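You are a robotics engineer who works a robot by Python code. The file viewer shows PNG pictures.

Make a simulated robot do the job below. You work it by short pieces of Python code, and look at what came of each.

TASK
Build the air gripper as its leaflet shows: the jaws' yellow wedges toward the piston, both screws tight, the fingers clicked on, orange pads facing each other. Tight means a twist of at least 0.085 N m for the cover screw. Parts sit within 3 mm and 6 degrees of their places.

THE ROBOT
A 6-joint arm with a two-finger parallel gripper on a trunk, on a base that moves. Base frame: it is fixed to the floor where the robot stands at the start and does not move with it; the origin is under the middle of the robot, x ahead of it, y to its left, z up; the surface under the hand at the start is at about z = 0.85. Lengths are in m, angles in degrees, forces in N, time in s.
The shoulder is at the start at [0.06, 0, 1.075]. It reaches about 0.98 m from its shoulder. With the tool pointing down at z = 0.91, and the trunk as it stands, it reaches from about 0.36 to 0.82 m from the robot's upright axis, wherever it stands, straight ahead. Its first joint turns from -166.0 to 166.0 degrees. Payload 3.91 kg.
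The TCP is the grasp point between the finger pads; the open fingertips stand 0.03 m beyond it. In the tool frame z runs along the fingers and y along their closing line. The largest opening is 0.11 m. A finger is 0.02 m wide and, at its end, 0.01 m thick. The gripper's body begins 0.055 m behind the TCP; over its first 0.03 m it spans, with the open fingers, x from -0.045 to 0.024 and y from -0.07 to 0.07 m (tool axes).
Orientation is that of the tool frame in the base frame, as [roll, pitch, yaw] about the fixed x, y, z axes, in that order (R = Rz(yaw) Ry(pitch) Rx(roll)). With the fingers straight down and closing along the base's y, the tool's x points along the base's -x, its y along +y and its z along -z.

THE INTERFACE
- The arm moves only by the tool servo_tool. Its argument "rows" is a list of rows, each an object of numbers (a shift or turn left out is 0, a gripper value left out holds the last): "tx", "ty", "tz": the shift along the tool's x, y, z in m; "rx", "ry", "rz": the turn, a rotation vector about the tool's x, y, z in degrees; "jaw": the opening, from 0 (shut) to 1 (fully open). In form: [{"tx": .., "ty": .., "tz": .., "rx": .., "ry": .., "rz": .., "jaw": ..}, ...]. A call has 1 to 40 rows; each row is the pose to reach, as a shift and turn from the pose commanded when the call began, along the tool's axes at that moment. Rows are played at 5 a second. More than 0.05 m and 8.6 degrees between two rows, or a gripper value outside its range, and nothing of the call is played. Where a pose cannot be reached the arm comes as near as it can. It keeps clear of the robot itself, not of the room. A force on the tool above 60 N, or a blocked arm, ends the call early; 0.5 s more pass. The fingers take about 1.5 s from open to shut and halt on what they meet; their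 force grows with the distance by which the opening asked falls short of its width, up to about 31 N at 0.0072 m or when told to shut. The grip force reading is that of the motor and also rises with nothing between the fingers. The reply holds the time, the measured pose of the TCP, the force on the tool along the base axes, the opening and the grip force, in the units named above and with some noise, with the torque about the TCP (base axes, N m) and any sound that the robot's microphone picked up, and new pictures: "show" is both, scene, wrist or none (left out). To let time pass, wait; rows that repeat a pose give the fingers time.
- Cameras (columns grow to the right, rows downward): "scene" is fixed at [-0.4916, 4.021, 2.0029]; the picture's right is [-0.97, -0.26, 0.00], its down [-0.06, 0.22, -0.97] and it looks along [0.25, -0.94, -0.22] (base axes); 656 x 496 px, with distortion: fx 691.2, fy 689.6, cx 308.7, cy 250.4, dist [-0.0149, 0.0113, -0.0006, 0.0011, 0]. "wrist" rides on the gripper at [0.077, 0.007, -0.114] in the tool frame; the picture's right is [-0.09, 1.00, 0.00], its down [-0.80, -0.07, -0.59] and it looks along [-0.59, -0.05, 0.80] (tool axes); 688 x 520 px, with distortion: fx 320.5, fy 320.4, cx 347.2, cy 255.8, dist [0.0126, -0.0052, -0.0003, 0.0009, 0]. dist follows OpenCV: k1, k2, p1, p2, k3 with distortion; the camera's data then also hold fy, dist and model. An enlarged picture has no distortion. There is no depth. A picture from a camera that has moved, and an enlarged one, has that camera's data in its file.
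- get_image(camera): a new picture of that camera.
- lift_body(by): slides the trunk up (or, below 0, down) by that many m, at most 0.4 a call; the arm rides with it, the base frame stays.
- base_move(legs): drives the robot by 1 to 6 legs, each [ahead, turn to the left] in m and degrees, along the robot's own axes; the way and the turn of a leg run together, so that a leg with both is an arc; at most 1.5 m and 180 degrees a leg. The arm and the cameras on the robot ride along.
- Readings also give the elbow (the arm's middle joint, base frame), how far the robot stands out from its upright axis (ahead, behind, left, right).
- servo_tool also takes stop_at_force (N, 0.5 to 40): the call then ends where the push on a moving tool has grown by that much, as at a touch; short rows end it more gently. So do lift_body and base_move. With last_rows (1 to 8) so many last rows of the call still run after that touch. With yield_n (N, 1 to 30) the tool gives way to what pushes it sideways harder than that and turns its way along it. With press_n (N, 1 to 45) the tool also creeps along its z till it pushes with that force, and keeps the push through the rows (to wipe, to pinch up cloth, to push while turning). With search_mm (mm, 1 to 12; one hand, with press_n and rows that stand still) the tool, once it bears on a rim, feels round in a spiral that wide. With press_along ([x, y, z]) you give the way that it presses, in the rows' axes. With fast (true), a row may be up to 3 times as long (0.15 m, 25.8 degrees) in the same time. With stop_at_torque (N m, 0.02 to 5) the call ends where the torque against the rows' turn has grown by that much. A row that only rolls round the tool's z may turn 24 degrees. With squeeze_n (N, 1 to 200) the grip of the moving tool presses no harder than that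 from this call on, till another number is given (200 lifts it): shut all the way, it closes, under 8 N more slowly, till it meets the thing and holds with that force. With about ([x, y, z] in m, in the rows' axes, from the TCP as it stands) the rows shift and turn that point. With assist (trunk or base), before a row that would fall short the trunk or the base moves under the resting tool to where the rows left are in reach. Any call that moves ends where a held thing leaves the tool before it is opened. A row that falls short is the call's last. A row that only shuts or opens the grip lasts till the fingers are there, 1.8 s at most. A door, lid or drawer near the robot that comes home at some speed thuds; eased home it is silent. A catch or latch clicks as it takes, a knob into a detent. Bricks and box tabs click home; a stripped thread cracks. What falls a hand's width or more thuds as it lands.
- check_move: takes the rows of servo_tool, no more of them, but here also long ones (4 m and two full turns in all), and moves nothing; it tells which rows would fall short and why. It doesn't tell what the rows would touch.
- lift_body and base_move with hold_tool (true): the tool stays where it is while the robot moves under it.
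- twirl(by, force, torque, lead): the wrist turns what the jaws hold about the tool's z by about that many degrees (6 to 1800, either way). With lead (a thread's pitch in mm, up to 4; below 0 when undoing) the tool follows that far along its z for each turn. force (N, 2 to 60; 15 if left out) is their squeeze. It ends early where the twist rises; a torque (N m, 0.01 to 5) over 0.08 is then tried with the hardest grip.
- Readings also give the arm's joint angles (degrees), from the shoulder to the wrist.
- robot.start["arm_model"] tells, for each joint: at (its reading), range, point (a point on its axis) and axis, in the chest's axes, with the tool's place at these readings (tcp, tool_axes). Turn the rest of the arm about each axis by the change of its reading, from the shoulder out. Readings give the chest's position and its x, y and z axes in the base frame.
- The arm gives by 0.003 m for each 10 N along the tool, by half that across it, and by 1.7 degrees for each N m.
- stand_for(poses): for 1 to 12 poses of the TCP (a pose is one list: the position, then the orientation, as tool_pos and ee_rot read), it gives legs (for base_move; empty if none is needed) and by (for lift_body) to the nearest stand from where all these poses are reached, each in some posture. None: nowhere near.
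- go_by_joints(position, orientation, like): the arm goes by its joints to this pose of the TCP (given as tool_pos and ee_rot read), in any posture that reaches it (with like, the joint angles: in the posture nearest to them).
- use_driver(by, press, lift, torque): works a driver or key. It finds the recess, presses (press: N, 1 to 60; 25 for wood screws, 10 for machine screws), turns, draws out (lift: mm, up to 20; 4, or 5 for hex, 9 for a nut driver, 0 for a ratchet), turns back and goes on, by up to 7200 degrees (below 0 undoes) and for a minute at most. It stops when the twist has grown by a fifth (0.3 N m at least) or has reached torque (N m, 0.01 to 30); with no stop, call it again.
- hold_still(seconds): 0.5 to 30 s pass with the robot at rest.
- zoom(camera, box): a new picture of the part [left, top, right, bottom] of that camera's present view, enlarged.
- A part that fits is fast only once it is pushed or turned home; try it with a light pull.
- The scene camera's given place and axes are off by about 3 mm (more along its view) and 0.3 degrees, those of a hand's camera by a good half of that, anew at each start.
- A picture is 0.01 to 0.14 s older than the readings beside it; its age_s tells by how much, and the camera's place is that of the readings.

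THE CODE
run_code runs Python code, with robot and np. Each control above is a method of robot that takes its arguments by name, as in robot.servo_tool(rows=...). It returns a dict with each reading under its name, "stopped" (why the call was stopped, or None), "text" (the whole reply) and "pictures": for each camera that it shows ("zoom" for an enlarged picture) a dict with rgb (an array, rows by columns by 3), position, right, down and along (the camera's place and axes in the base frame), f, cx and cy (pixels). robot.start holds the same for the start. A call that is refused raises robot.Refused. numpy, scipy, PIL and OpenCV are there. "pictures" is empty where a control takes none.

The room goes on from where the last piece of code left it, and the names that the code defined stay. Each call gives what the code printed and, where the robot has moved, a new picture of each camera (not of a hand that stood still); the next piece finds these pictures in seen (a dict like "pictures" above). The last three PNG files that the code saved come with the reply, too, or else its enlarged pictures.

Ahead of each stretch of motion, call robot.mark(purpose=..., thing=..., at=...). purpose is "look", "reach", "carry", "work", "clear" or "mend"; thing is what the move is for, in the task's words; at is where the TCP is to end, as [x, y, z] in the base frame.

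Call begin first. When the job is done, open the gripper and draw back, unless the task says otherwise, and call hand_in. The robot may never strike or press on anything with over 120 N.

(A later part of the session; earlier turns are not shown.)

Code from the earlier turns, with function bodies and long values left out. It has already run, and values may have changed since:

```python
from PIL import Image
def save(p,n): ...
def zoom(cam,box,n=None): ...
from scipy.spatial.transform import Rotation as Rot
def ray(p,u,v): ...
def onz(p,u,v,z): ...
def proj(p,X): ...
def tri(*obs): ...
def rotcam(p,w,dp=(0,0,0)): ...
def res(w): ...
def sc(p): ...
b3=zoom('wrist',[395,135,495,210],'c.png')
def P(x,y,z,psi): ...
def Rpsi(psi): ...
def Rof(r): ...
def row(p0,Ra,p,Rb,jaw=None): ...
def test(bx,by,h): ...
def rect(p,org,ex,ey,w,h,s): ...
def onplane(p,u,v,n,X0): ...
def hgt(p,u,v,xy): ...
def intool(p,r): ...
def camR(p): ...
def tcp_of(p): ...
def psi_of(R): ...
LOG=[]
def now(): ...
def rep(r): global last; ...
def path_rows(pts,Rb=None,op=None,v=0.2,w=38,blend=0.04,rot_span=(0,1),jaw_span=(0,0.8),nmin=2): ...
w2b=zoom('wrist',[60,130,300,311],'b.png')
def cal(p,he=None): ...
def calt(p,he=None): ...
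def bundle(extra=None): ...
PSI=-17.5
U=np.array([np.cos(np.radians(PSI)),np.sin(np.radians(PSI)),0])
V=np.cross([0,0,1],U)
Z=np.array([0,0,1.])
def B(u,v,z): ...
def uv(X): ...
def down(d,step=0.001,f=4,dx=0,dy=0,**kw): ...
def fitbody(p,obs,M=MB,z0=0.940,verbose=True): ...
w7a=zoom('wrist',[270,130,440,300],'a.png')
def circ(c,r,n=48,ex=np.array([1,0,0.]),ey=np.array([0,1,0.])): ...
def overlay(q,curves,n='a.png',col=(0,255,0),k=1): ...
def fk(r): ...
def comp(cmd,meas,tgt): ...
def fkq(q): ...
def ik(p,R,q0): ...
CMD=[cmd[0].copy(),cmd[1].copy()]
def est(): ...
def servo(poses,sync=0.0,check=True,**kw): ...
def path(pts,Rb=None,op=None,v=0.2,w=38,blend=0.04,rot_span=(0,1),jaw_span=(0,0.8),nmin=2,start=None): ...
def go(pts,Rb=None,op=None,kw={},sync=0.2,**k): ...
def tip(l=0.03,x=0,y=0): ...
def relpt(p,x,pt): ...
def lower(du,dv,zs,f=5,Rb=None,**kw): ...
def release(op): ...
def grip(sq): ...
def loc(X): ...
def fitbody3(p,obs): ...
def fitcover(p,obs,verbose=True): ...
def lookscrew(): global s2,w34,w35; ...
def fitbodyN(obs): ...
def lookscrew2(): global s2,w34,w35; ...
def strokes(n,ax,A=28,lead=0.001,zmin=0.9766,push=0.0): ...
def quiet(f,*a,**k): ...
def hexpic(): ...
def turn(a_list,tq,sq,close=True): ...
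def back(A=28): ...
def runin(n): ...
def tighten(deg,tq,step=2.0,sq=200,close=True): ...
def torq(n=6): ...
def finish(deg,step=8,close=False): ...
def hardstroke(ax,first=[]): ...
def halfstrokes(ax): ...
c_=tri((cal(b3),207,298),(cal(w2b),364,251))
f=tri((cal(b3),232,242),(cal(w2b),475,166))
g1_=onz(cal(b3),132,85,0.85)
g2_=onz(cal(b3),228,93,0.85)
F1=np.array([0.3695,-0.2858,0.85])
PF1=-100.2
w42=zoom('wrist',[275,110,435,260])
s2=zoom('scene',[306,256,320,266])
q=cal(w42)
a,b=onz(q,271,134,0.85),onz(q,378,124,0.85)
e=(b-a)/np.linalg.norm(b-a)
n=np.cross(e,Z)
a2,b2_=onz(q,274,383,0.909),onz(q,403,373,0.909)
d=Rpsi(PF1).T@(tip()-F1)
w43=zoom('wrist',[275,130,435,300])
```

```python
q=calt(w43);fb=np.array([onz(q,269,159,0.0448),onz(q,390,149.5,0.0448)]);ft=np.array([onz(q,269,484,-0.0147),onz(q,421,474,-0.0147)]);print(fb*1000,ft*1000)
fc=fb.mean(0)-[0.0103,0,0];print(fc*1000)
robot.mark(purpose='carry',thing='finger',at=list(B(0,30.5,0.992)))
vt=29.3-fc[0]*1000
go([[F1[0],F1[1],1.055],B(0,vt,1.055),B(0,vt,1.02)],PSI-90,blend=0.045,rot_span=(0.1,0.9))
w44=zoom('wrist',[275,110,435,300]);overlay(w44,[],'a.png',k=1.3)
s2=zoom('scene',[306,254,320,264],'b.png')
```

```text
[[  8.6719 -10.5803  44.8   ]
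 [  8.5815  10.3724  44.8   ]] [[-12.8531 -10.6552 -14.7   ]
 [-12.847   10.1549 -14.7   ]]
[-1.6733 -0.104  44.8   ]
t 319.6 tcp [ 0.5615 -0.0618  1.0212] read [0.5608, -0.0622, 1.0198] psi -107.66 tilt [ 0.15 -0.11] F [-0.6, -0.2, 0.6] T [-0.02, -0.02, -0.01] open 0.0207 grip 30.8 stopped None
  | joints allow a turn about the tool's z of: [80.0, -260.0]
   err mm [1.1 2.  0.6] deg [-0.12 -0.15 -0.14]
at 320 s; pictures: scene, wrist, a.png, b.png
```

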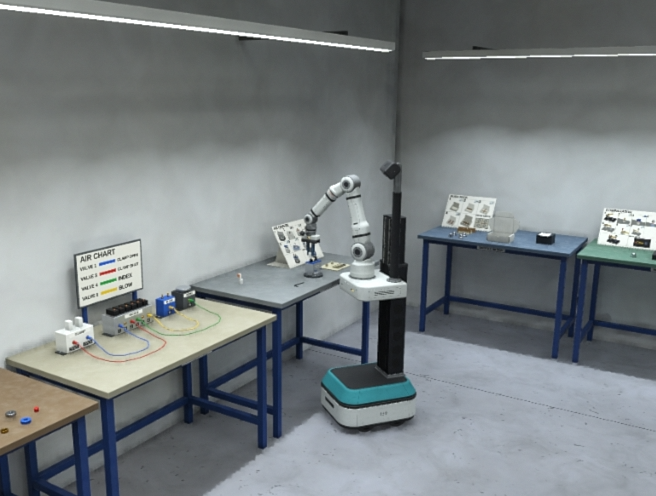

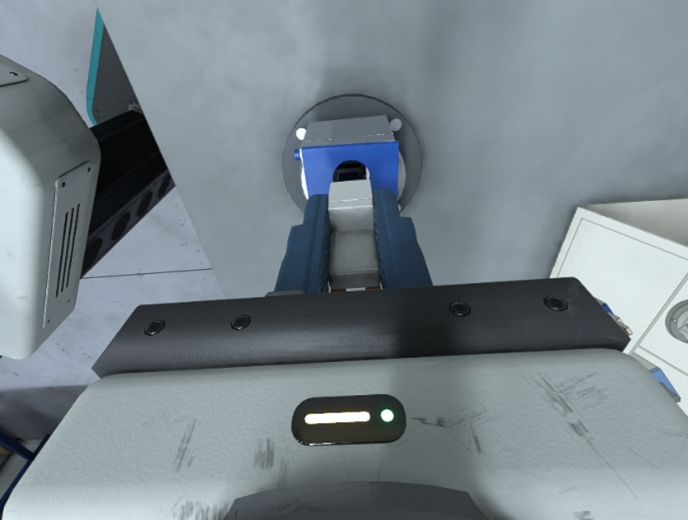

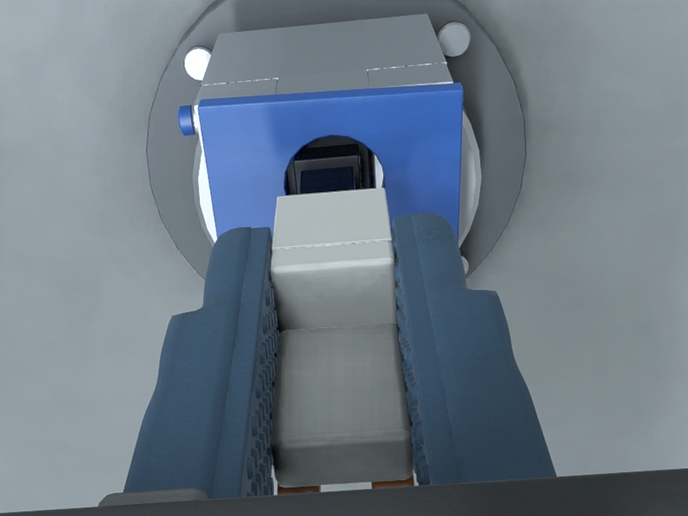

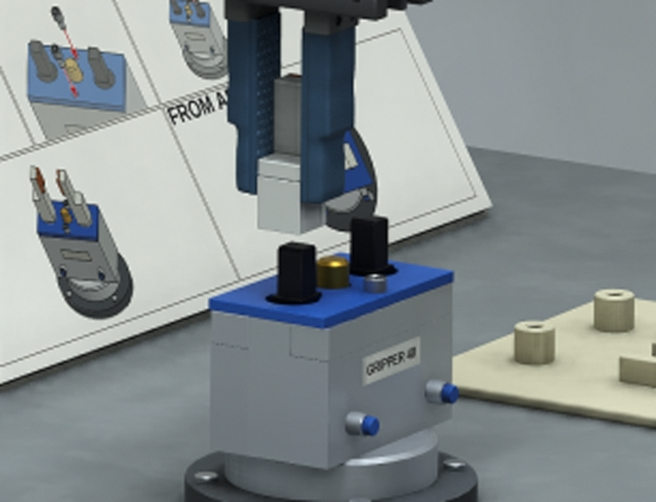

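```python
w45=zoom('wrist',[290,128,412,200]);overlay(w45,[],'a.png',k=1.7)
x=fitbody3(w44,[((-28.8,49.8,-13.2),(200,86)),((28.8,49.8,-13.2),(448,62)),((-28.8+1.9,50+1.6,4.2),(197.5,106)),((28.8+1.9,50+0.1,4.2),(464,89))])
q=cal(w44)
col=np.mean([uv(onz(q,*t,0.947+x[2]*1e-3)) for t in[(294,160),(359,155)]],0);print('post from collar',col[:2]-x[:2]-[0,7.4])
print('finger',relpt(w44,x,fc),uv(CMD[0]))
```

```text
body off [0.31 0.65 1.57 0.01] rms 1.79
post from collar [-0.1903 30.8066]
finger [ 0.7657 31.7051  0.9748] [ 0.0953 31.4323  1.0201]
at 320 s; pictures: a.png
```

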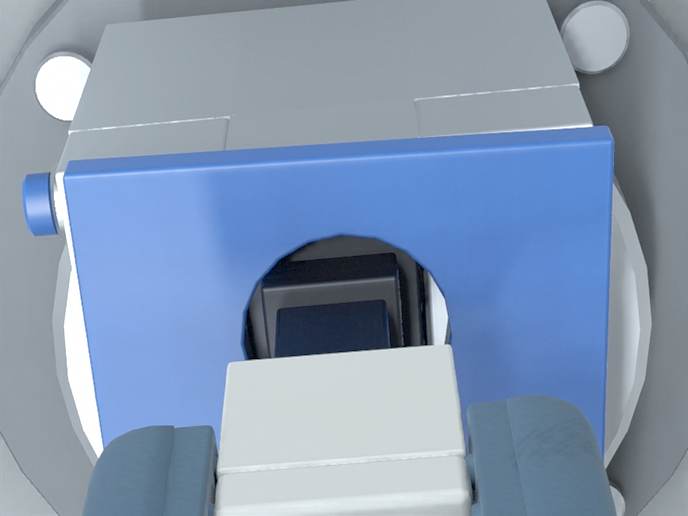

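```python
lower(-0.6,-1.0,[1.018,1.016,1.0145,1.013,1.0115,1.010,1.008,1.005,1.002,0.999,0.997,0.9955,0.994,0.9925,0.9915],f=5)
print(uv(tip(fc[2],fc[0],fc[1])))
w44=zoom('wrist',[275,110,435,300]);overlay(w44,[],'a.png',k=1.3)
s2=zoom('scene',[306,254,320,264],'b.png')
```

```text
t 322.8 tcp [ 0.5595 -0.0643  0.9918] read [0.5588, -0.0637, 0.9922] psi -107.62 tilt [ 0.03 -0.13] F [-1.2, 0.6, 2.6] T [0.01, 0.04, -0.03] open 0.0207 grip 30.9 stopped None
  | joints allow a turn about the tool's z of: [80.0, -260.0]
   err mm [-0.1  0.6  0.7] deg [-0.15 -0.04 -0.09]
[-0.7485 29.1828  0.9474]
at 323 s; pictures: scene, wrist, a.png, b.png
```

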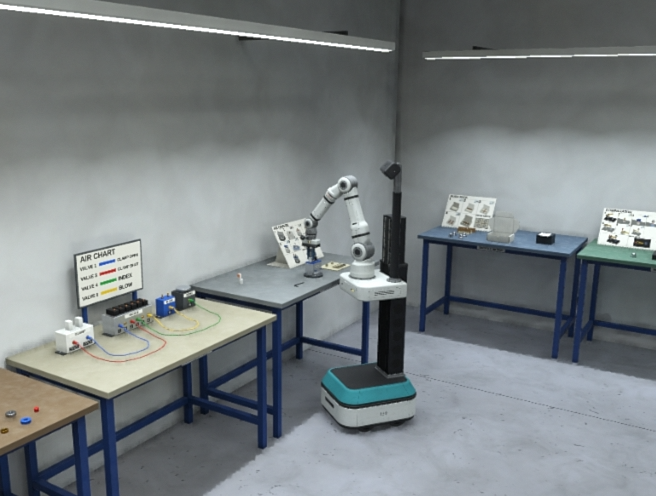

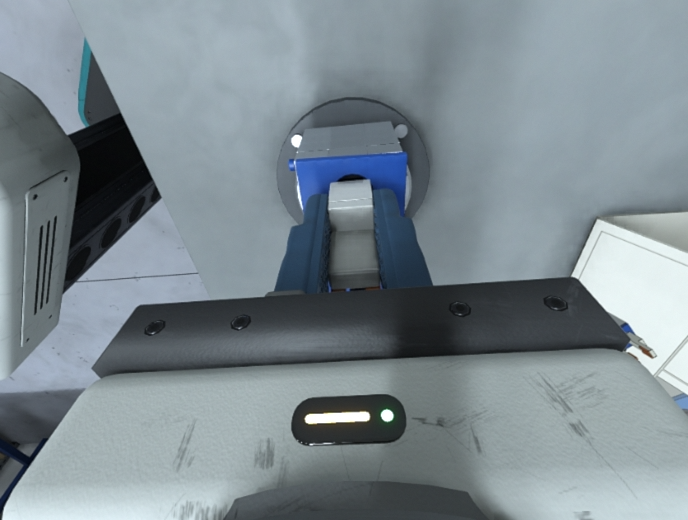

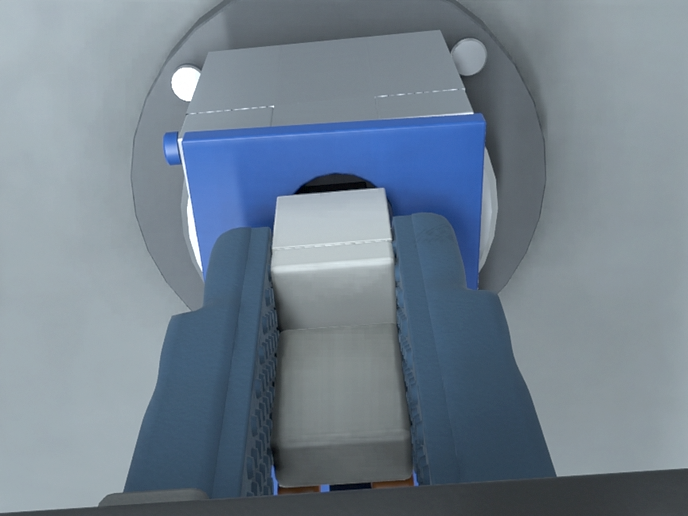

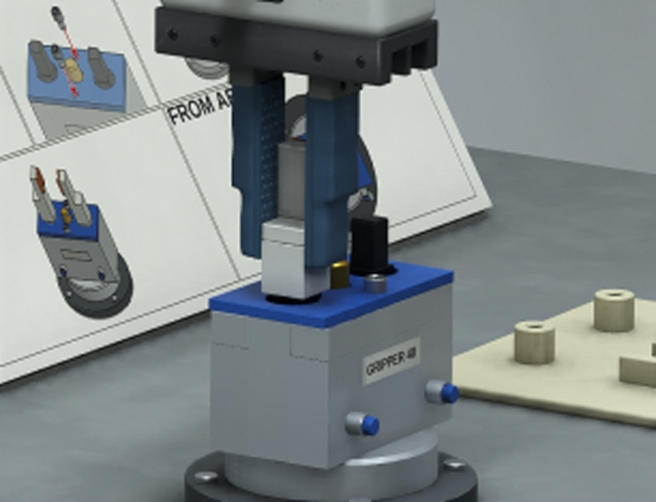

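```python
robot.mark(purpose='work',thing='finger',at=list(np.r_[CMD[0][:2],0.991]))
g=CMD[0].copy()
r=servo([(g-Z*d,CMD[1]) for d in (0.001,0.002,0.003,0.004,0.005,0.006,0.0065)],check=False)
print(r['text']);print(uv(tip(fc[2],fc[0],fc[1])))
w44=zoom('wrist',[275,110,435,300]);overlay(w44,[],'a.png',k=1.3)
s2=zoom('scene',[306,254,320,264],'b.png')
```

```text
t 324.2 tcp [ 0.5588 -0.0635  0.9909] read [0.5587, -0.065, 0.9917] psi -107.63 tilt [ 0.15 -0.22] F [-1.3, 1.1, 18.7] T [0.01, 0.13, 0.01] open 0.0207 grip 31.1 stopped None
  | joints allow a turn about the tool's z of: [80.0, -260.0]
  | heard: snap
   err mm [-0.6  0.6  6.7] deg [-0.22 -0.15 -0.1 ]
time_s: 324.2
tool_pos: [0.5587, -0.065, 0.9917]
ee_rot: [179.7, 0.2, 72.4]
wrist_force: [-1.3, 1.1, 18.7]
wrist_torque: [0.01, 0.13, 0.01]
opening: 0.0207
finger_force: 31.1
joint angles: [56.2, 11.5, 0.0, 129.6, -0.3, 38.8, 86.9]
elbow: [0.3178, 0.0294, 1.4613]
joints allow a turn about the tool's z of: [80.0, -260.0]
trunk travel left (down, up): [-0.5, 0.11]
robot x, y, heading: [0.1581, 0.0356, 35.4]
stands out: [0.362, 0.26, 0.263, 0.374]
chest position: [0.155, 0.0379, 1.0757]
chest axes: [[0.8174, 0.5761, 0.0006], [-0.5761, 0.8174, -0.0008], [-0.001, 0.0003, 1.0]]
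heard: snap
[-1.1213 28.9981  0.9469]
at 324 s; pictures: scene, wrist, a.png, b.png
```

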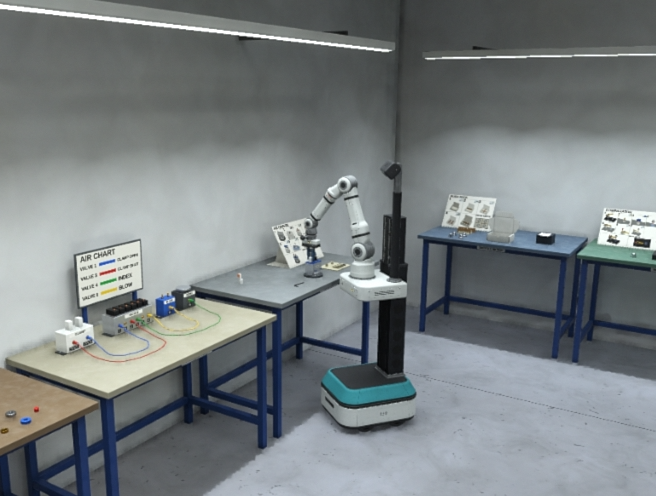

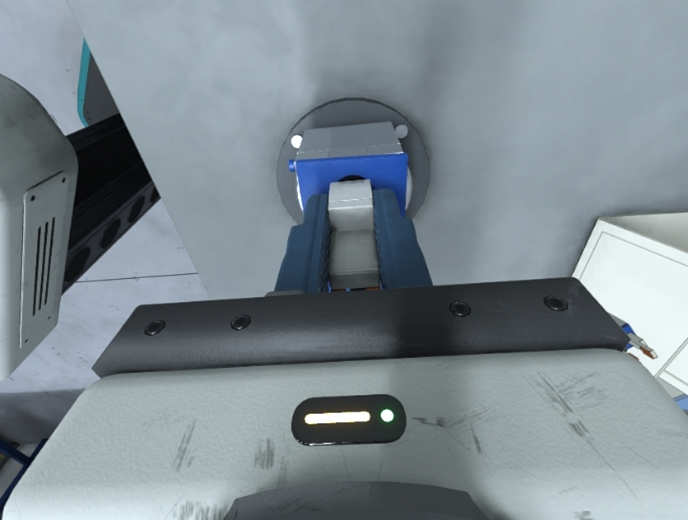

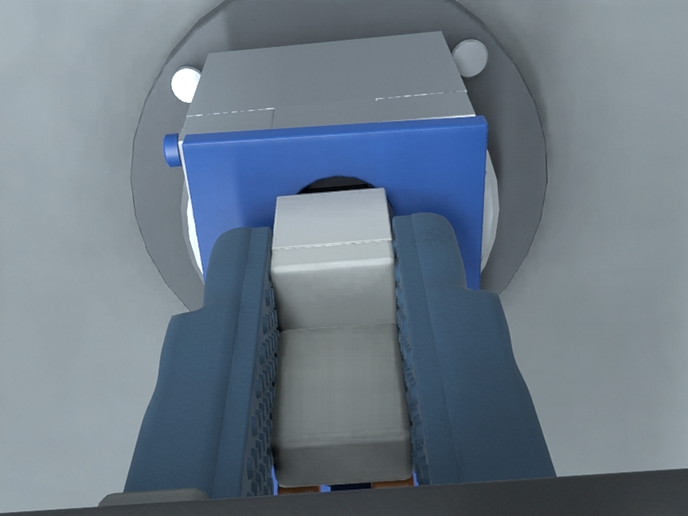

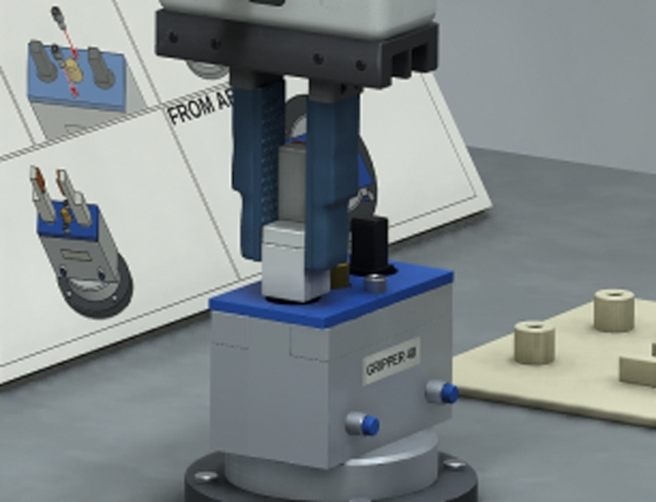

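```python
g=CMD[0].copy()
r=servo([(np.r_[g[:2],z],CMD[1]) for z in (0.988,0.991,0.9922,0.993,0.993,0.993)],check=False)
print(uv(tip(fc[2],fc[0],fc[1])))
s2=zoom('scene',[306,254,320,264],'b.png')
```

```text
t 325.5 tcp [ 0.5585 -0.064   0.9916] read [0.5584, -0.0648, 0.9922] psi -107.62 tilt [-0.02 -0.11] F [0.2, -0.2, -1.8] T [0.03, 0.02, 0.03] open 0.0207 grip 31.5 stopped None
  | mean force: [0.13, -0.15, -1.4]
  | joints allow a turn about the tool's z of: [80.0, -260.0]
   err mm [-0.3  0.7 -0.7] deg [-0.11 -0.02 -0.1 ]
[-1.1042 29.2809  0.9475]
at 326 s; pictures: scene, wrist, b.png
```

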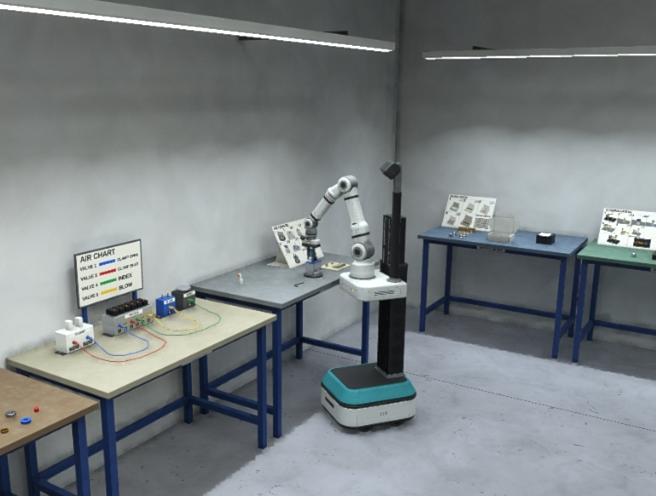

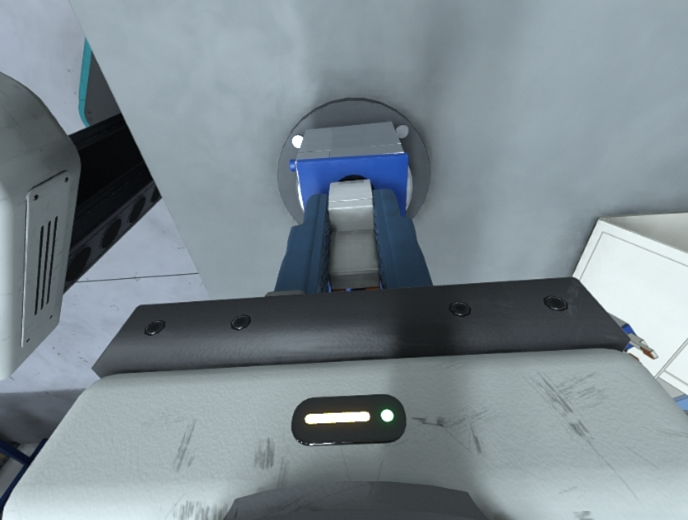

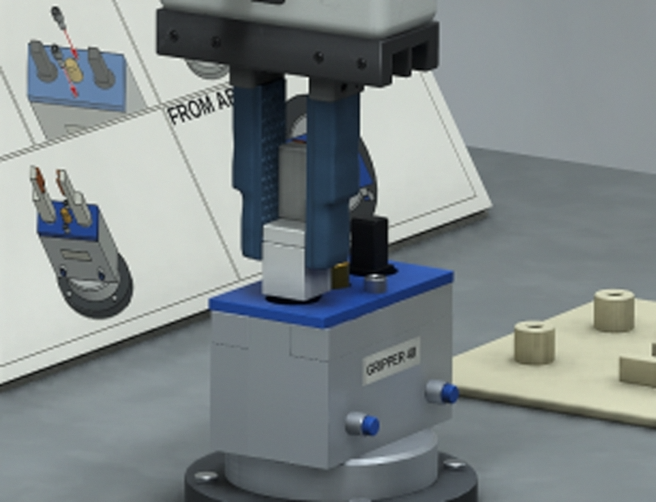

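```python
r=servo([(np.r_[g[:2],z],CMD[1]) for z in (0.994,0.994,0.994)],check=False)
print(uv(tip(fc[2],fc[0],fc[1])))
if r['mean force'][2]<-2.5:
    robot.mark(purpose='clear',thing='finger',at=list(np.r_[g[:2],1.06]))
    servo([(np.r_[g[:2],0.9922],CMD[1],None),(np.r_[g[:2],0.9922],CMD[1],0.036/0.11)],check=False)
w44=zoom('wrist',[275,110,435,300]);overlay(w44,[],'a.png',k=1.3)
s2=zoom('scene',[306,254,320,264],'b.png')
F2=np.array([0.9272,0.2102,0.85]);PF2=57.7
pp=path([np.r_[CMD[0][:2],1.075],[F2[0],F2[1],1.03],[F2[0],F2[1],0.952]],PF2,blend=0.025,rot_span=(0.1,0.97),w=42.5)
print(len(pp),robot.check_move(rows=[row(CMD[0],CMD[1],*q) for q in pp])['text'],max(np.degrees(Rot.from_matrix(a[1].T@b[1]).magnitude()) for a,b in zip(pp,pp[1:])))
```

```text
t 326.2 tcp [ 0.5585 -0.064   0.9917] read [0.5578, -0.0645, 0.9916] psi -107.63 tilt [-0.05 -0.1 ] F [-0.4, 0.1, -3.7] T [-0.01, 0.0, 0.0] open 0.0207 grip 31.0 stopped None
  | mean force: [-0.06, 0.11, -2.95]
  | joints allow a turn about the tool's z of: [80.0, -260.0]
   err mm [-0.5  0.9 -1.9] deg [-0.1  0.  -0.1]
[-1.3312 29.3325  0.9473]
t 326.9 tcp [ 0.5586 -0.064   0.9917] read [0.558, -0.0645, 0.9916] psi -107.64 tilt [-0.04 -0.09] F [-0.6, 0.8, -0.2] T [0.0, 0.01, 0.0] open 0.0355 grip 0.1 stopped None
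  | joints allow a turn about the tool's z of: [80.0, -260.0]
   err mm [-0.2  0.8 -0.1] deg [-0.1  -0.01 -0.11]
30 every row is in reach 8.115751336808
at 327 s; pictures: scene, wrist, a.png, b.png
```

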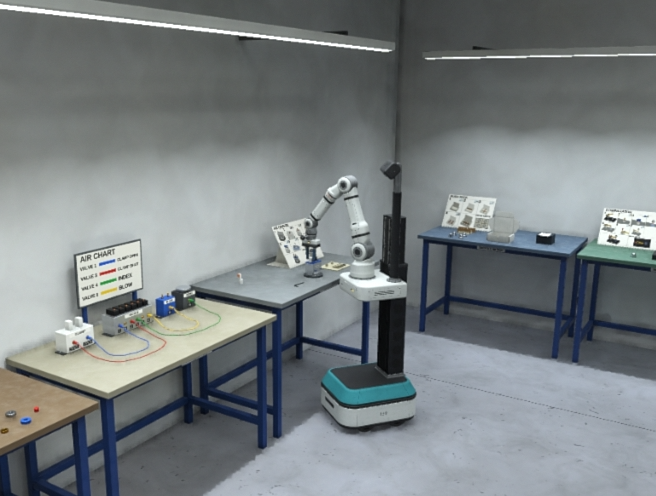

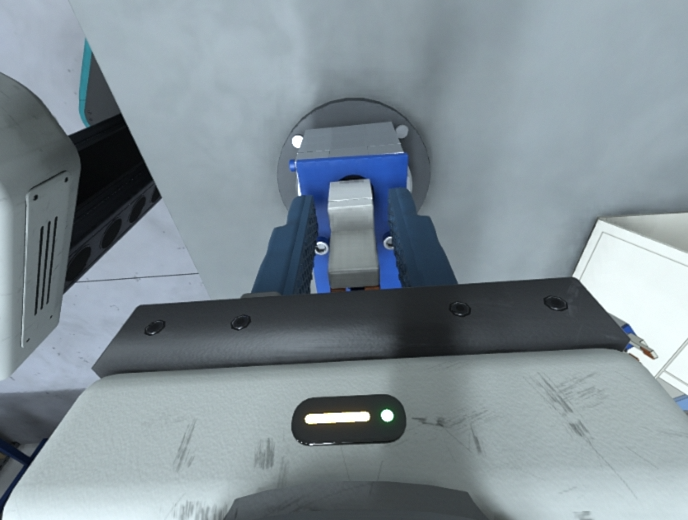

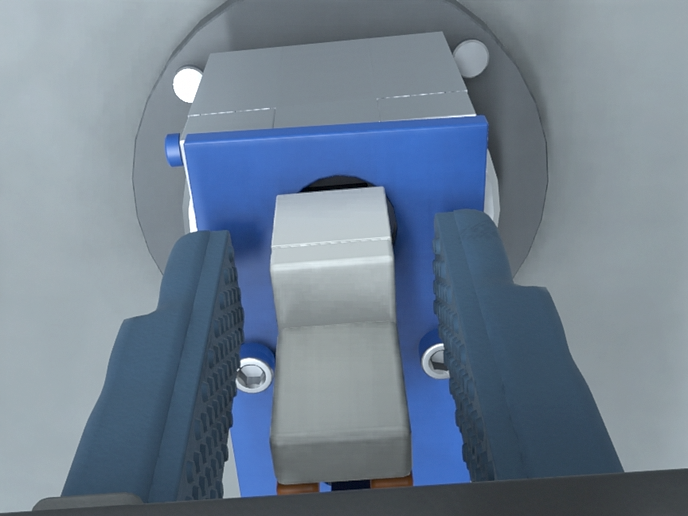

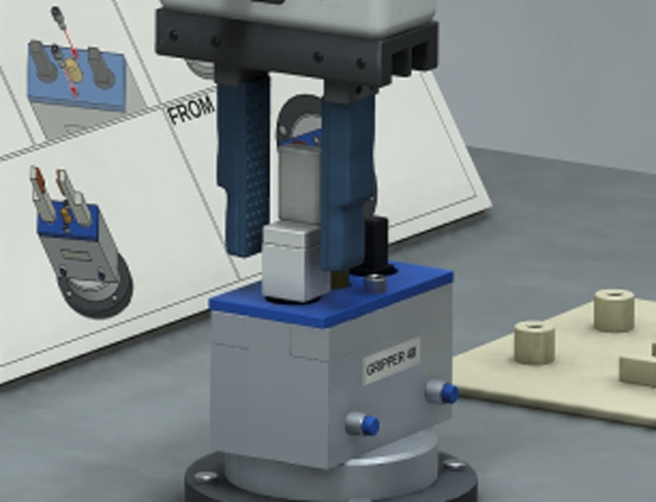

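```python
w46=zoom('wrist',[305,222,405,266],'c.png')
robot.mark(purpose='reach',thing='finger',at=[F2[0],F2[1],0.895])
servo(pp,sync=0.2)
w47=zoom('wrist',[275,110,435,260]);overlay(w47,[],'a.png',k=1.0)
s2=zoom('scene',[306,254,320,264],'b.png')
```

```text
t 333.4 tcp [0.927  0.2105 0.9508] read [0.9284, 0.211, 0.9497] psi 57.57 tilt [ 0.05 -0.24] F [0.7, -0.1, -0.4] T [0.0, 0.01, 0.02] open 0.0355 grip 0.1 stopped None
  | joints allow a turn about the tool's z of: [220.0, -120.0]
   err mm [ 0.5  0.9 -1. ] deg [-0.21 -0.12 -0.12]
at 333 s; pictures: scene, wrist, c.png, a.png, b.png
```

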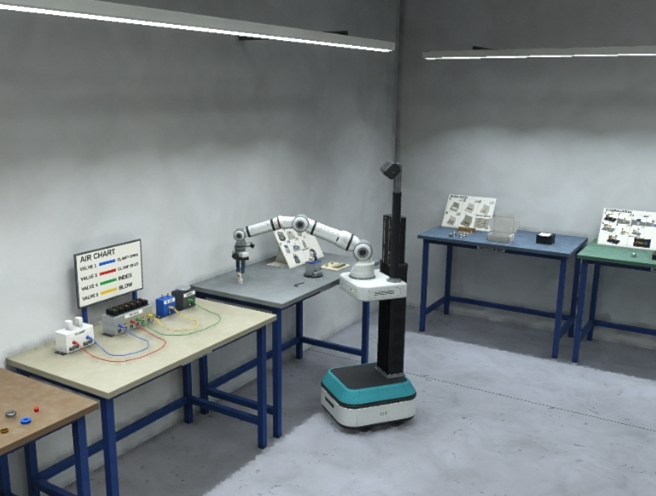

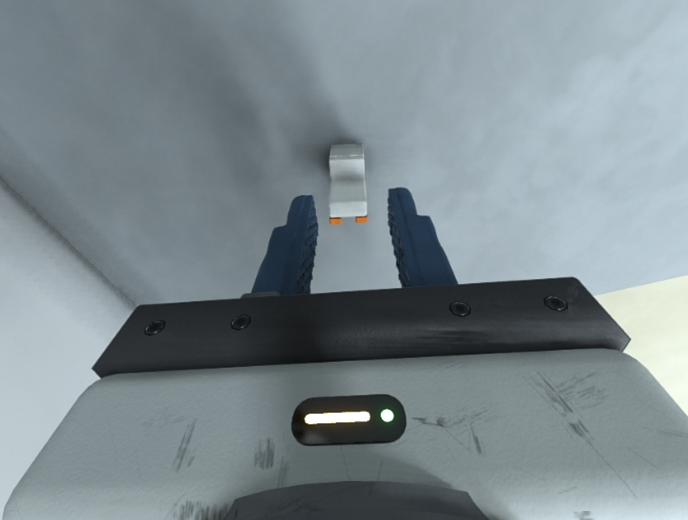

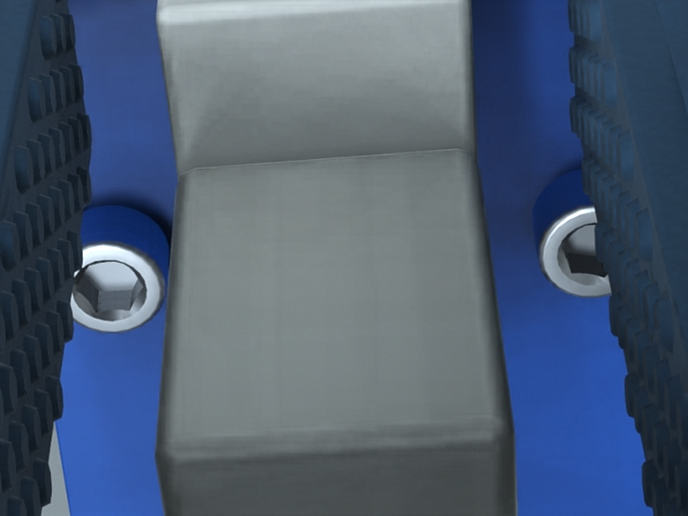

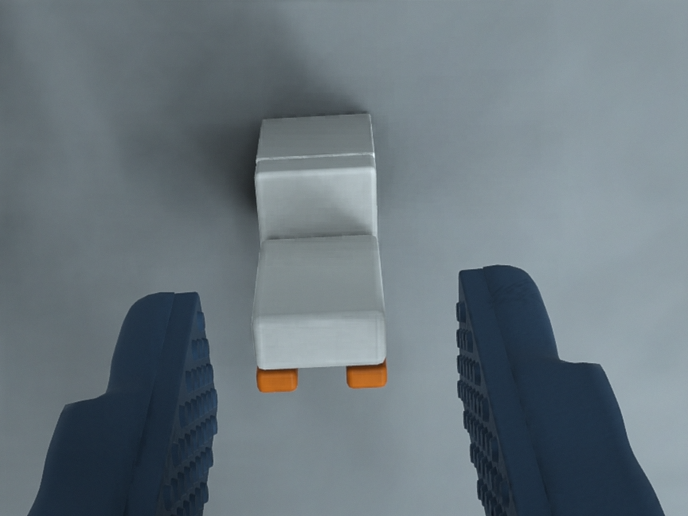

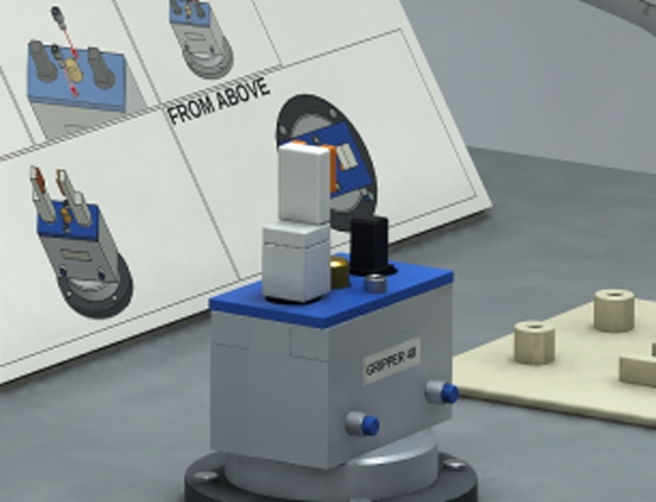

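```python
print('heads far edge',uv(onplane(cal(w46),113,333,V,B(0,-4.7,0))),uv(onplane(cal(w46),590,297.5,V,B(0,-4.7,0))))
q=cal(w47);a,b=onz(q,262,119.5,0.85),onz(q,370,112.5,0.85);a2,b2_=onz(q,256,369.5,0.909),onz(q,387,363.5,0.909)
e=(b-a+b2_-a2);e/=np.linalg.norm(e);n=np.cross(e,Z);PF2=np.degrees(np.arctan2(n[1],n[0]))
c1_=(a+b)/2+n*0.0105;c2_=(a2+b2_)/2-n*0.0105;print(PF2,c1_,c2_)
F2=np.r_[((c1_+c2_)/2+(est()[0]-LOG[-1][1])*0.7)[:2],0.85];print(F2)
go([[F2[0],F2[1],0.935],[F2[0],F2[1],0.8955]],PF2,op=0.031,v=0.08,rot_span=(0,0.5))
d=Rpsi(PF2).T@(tip()-F2);print(d)
if abs(d[1])<0.002 and abs(d[0])<0.0025: grip(200)
w48=zoom('wrist',[275,130,435,300]);overlay(w48,[],'a.png',k=1.0)
```

```text
heads far edge [-22.2157  -4.7      0.9499] [19.4565 -4.7     0.9498]
55.95855970295832 [0.9287 0.2089 0.85  ] [0.9292 0.2093 0.909 ]
[0.9295 0.2095 0.85  ]
t 334.9 tcp [0.9309 0.2098 0.8934] read [0.9304, 0.2079, 0.8934] psi 56.06 tilt [-0.1  -0.02] F [-0.2, -0.8, 0.7] T [-0.01, 0.0, 0.03] open 0.0325 grip 0.0 stopped None
  | joints allow a turn about the tool's z of: [210.0, -120.0]
   err mm [ 1.1 -0.5 -1.6] deg [0.   0.09 0.08]
[-0.0002 -0.0011 -0.0139]
t 335.6 tcp [0.9312 0.21   0.893 ] read [0.9307, 0.2081, 0.893] psi 56.06 tilt [-0.1  -0.03] F [-0.7, 0.4, -0.3] T [-0.02, -0.01, -0.01] open 0.0204 grip 31.0 stopped None
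  | mean force: [0.03, 0.21, 0.15]
  | joints allow a turn about the tool's z of: [210.0, -120.0]
   err mm [ 1.  -0.3 -1.8] deg [-0.    0.08  0.07]
at 336 s; pictures: scene, wrist, a.png
```

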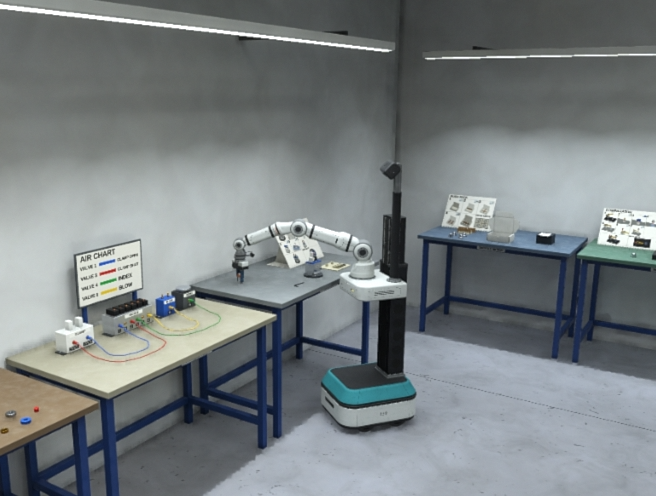

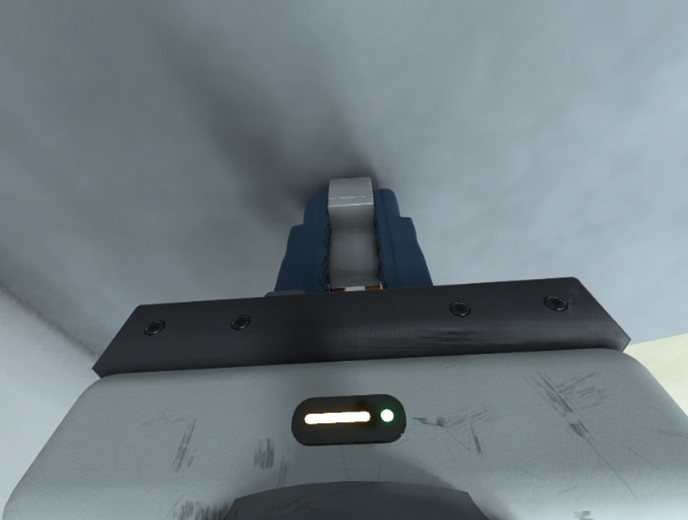

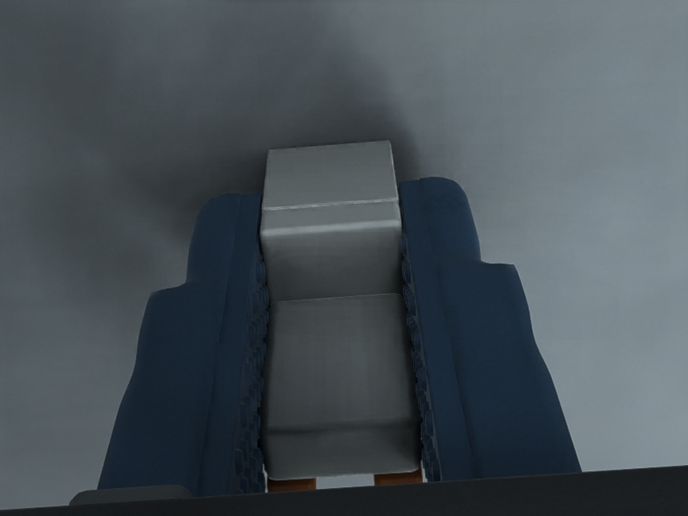

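```python
q=calt(w48);fb=np.array([onz(q,268,150,0.0438),onz(q,391,140,0.0438)]);ft=np.array([onz(q,266,480,-0.0157),onz(q,422,470,-0.0157)]);print(fb*1000,ft*1000)
fc=fb.mean(0)-[0.0104,0,0];print(fc*1000)
vt=-29.6+fc[0]*1000
robot.mark(purpose='carry',thing='finger',at=list(B(0,vt,0.991)))
go([[F2[0]-0.003,F2[1],0.99],B(60,-15,1.075),B(0,vt,1.06),B(0,vt,1.019)],PSI+90,blend=0.045,rot_span=(0.1,0.8))
w49=zoom('wrist',[275,110,435,300]);overlay(w49,[],'a.png',k=1.3)
w50=zoom('wrist',[290,128,412,200]);overlay(w50,[],'c.png',k=1.7)
s2=zoom('scene',[306,254,320,264],'b.png')
print(uv(tip(fc[2],fc[0],fc[1])),uv(CMD[0]))
```

```text
[[ 10.7432 -10.4646  43.8   ]
 [ 10.7037  10.5786  43.8   ]] [[-11.189  -10.8242 -15.7   ]
 [-11.236   10.2464 -15.7   ]]
[ 0.3235  0.057  43.8   ]
t 340.3 tcp [ 0.5402 -0.1215  1.0179] read [0.54, -0.1223, 1.0174] psi 72.37 tilt [-0.19  0.05] F [-0.9, -0.7, 0.4] T [-0.03, -0.04, 0.03] open 0.0204 grip 30.8 stopped None
  | joints allow a turn about the tool's z of: [270.0, -70.0]
   err mm [-1.4  0.  -1. ] deg [ 0.06  0.19 -0.15]
[ -1.5868 -30.0007   0.9742] [ -0.2752 -29.356    1.0188]
at 340 s; pictures: scene, wrist, a.png, c.png, b.png
```

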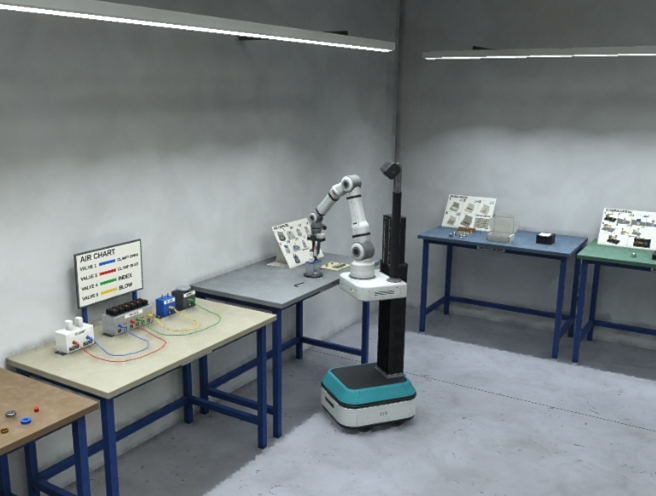

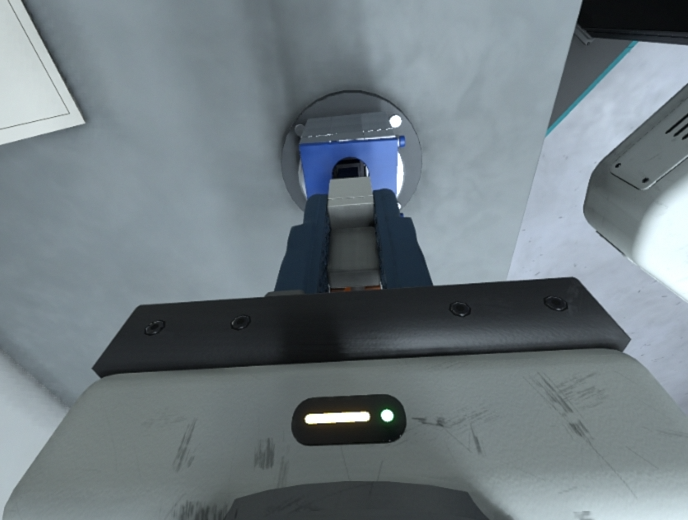

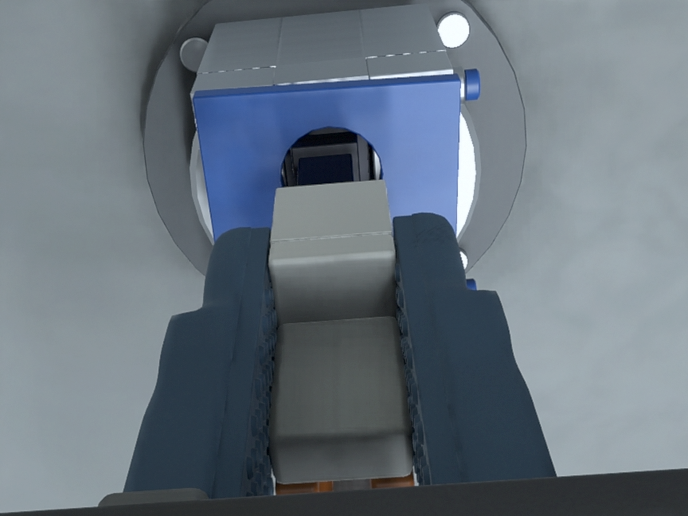

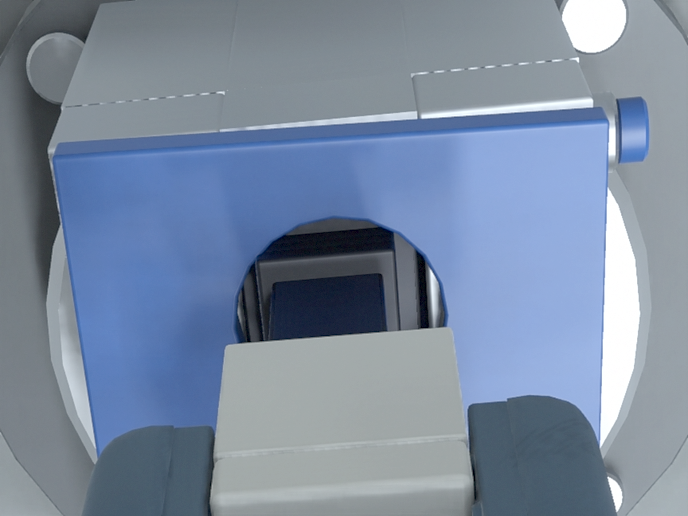

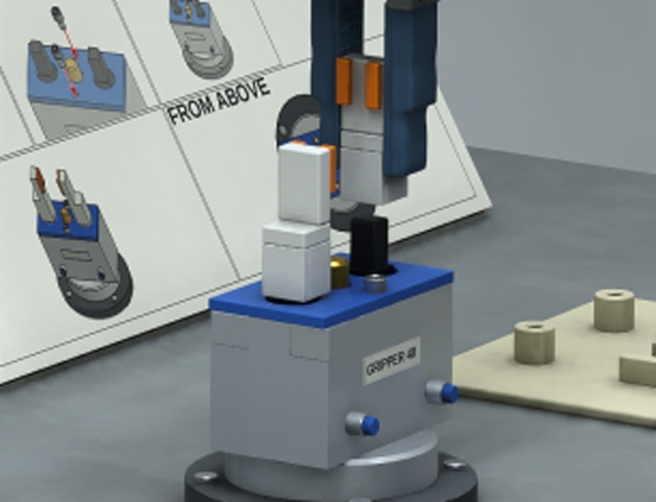

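```python
q=cal(w50);po=np.mean([uv(onz(q,*t,0.9465)) for t in[(273,283),(382,274)]],0)[:2]+[0,5.9]
fi=relpt(w50,np.zeros(4),fc)[:2];print(po,fi,po-fi)
du,dv=np.clip((po-fi)*0.55,-1.2,1.2)
lower(du,dv,[1.0172,1.0152,1.0137,1.0122,1.0107,1.009,1.007,1.004,1.001,0.998,0.996,0.9945,0.993,0.9918,0.991],f=5)
print(uv(tip(fc[2],fc[0],fc[1])))
w44=zoom('wrist',[275,110,435,300]);overlay(w44,[],'a.png',k=1.3)
s2=zoom('scene',[306,254,320,264],'b.png')
```

```text
[ -0.1444 -29.0936] [ -1.4843 -29.6488] [1.3399 0.5553]
t 343.6 tcp [ 0.5422 -0.1223  0.9913] read [0.5423, -0.1215, 0.991] psi 72.26 tilt [-0.12  0.02] F [-0.4, 0.7, 1.4] T [0.03, 0.0, 0.0] open 0.0204 grip 31.2 stopped None
  | joints allow a turn about the tool's z of: [270.0, -70.0]
   err mm [0.3 0.3 0.5] deg [-0.02  0.1  -0.21]
[  0.4832 -29.0219   0.9477]
at 344 s; pictures: scene, wrist, a.png, b.png
```

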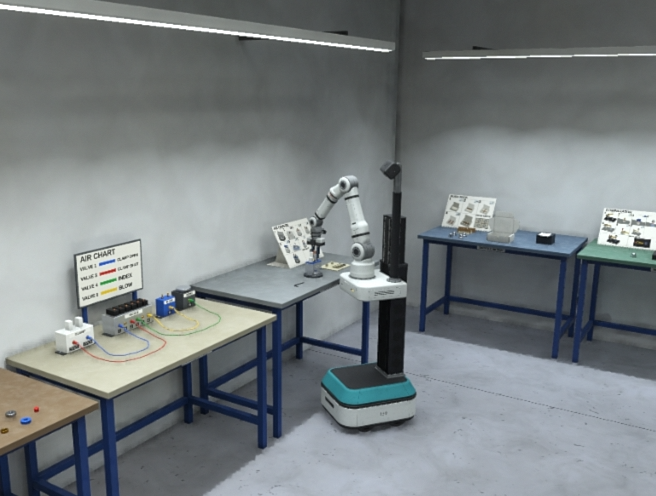

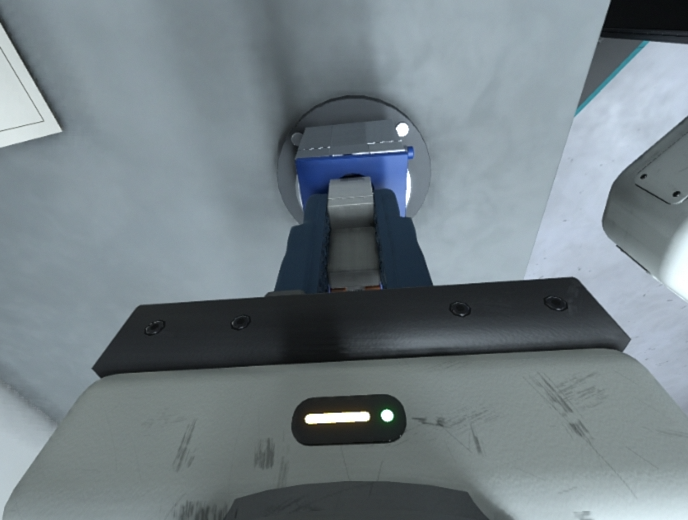

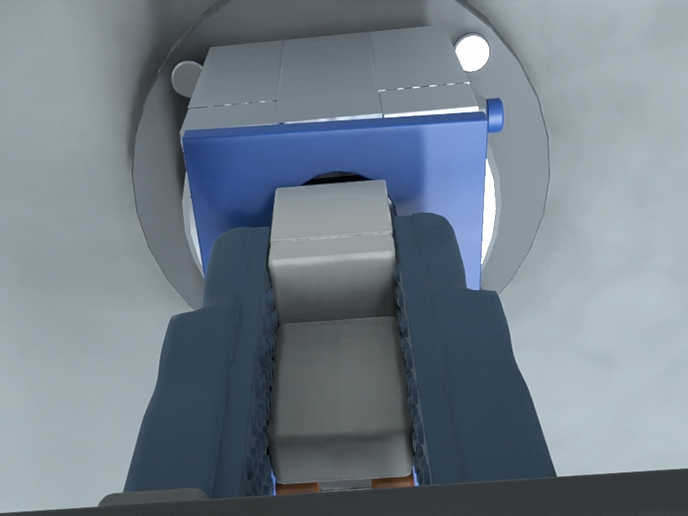

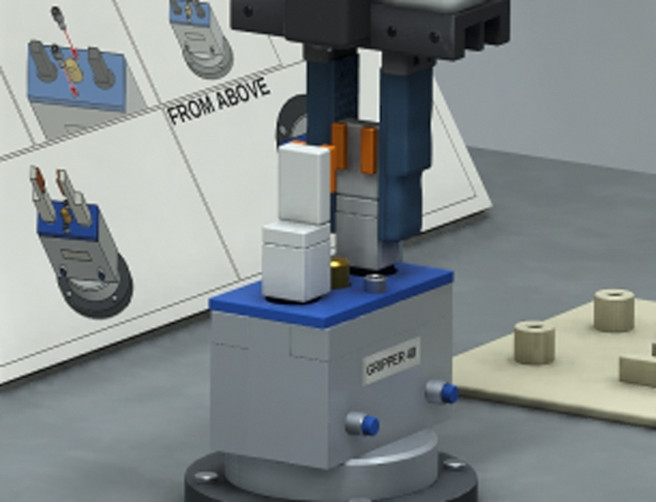

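```python
robot.mark(purpose='work',thing='finger',at=list(np.r_[CMD[0][:2],0.990]))
g=CMD[0].copy()
r=servo([(g-Z*d,CMD[1]) for d in (0.0012,0.0024,0.0035,0.0045,0.0055,0.0065,0.007)],check=False)
print(uv(tip(fc[2],fc[0],fc[1])))
if 'snap' in r['text']:
    r=servo([(np.r_[g[:2],z],CMD[1]) for z in (0.987,0.990,0.992,0.9932,0.9932,0.9932)],check=False)
    print(uv(tip(fc[2],fc[0],fc[1])))
s2=zoom('scene',[306,254,320,264],'b.png')
```

```text
t 345.1 tcp [ 0.5411 -0.1206  0.9911] read [0.5425, -0.121, 0.9899] psi 72.44 tilt [0.06 0.47] F [-4.8, 1.2, 17.1] T [0.25, 0.07, 0.03] open 0.0204 grip 30.9 stopped None
  | joints allow a turn about the tool's z of: [270.0, -70.0]
  | heard: snap
   err mm [0.1 0.7 6.8] deg [ 0.47 -0.08 -0.09]
[  0.2349 -28.257    0.947 ]
t 346.4 tcp [ 0.5417 -0.1214  0.9912] read [0.542, -0.122, 0.9902] psi 72.43 tilt [-0.44  0.28] F [-2.3, 0.4, -5.2] T [0.11, 0.08, 0.02] open 0.0204 grip 31.1 stopped None
  | mean force: [-2.2, 1.31, -5.05]
  | joints allow a turn about the tool's z of: [270.0, -70.0]
   err mm [-0.   0.1 -1.8] deg [ 0.31  0.37 -0.06]
[ -0.0074 -29.0988   0.9476]
at 346 s; pictures: scene, wrist, b.png
```

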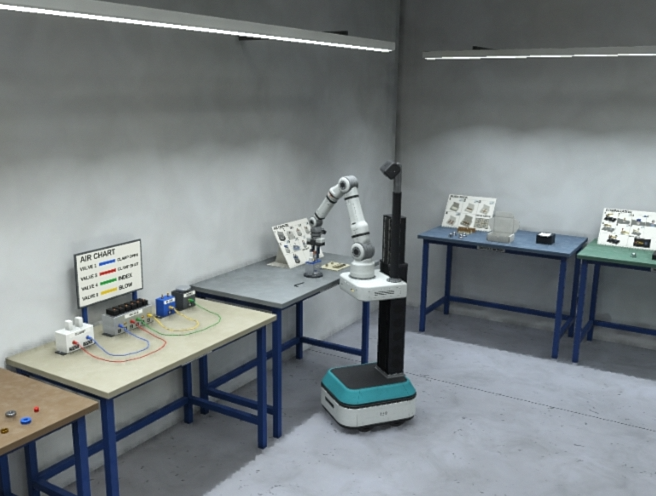

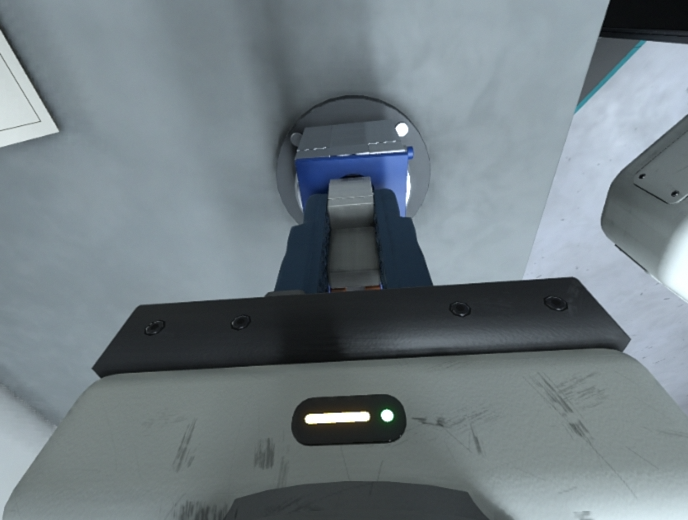

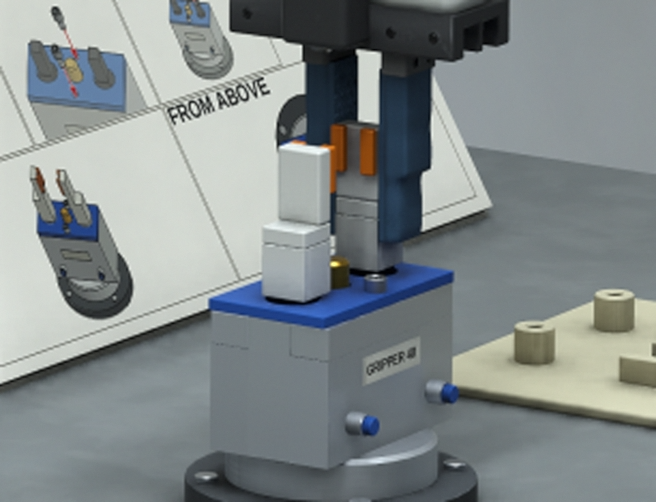

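```python
robot.mark(purpose='clear',thing='finger',at=list(B(0,0,1.16)))
g=np.r_[CMD[0][:2],0.9913]
servo([(g,CMD[1],None),(g,CMD[1],0.036/0.11)],check=False)
go([np.r_[g[:2],1.08],B(0,0,1.16)],op=0.11,blend=0.03,v=0.15)
wf=zoom('wrist',[280,10,410,160]);overlay(wf,[],'a.png',k=1.2)
s2=zoom('scene',[306,254,320,264],'b.png')
s3=zoom('scene',[225,225,365,315],'c.png')
```

```text
t 347.3 tcp [ 0.5425 -0.1217  0.9904] read [0.5425, -0.1219, 0.99] psi 72.30 tilt [-0.32 -0.28] F [-0.2, 1.3, 1.1] T [-0.01, -0.02, 0.05] open 0.0355 grip 0.0 stopped None
  | joints allow a turn about the tool's z of: [270.0, -70.0]
   err mm [ 0.6  0.2 -0.2] deg [-0.27  0.28 -0.11]
t 349.2 tcp [ 0.5496 -0.0945  1.1593] read [0.5499, -0.0953, 1.1605] psi 72.39 tilt [-0.1  -0.17] F [-0.6, 0.3, -0.3] T [0.0, -0.01, 0.01] open 0.11 grip 0.1 stopped None
  | joints allow a turn about the tool's z of: [270.0, -70.0]
   err mm [-0.4 -0.6  0.8] deg [-0.18  0.06 -0.09]
at 349 s; pictures: scene, wrist, a.png, b.png, c.png
```

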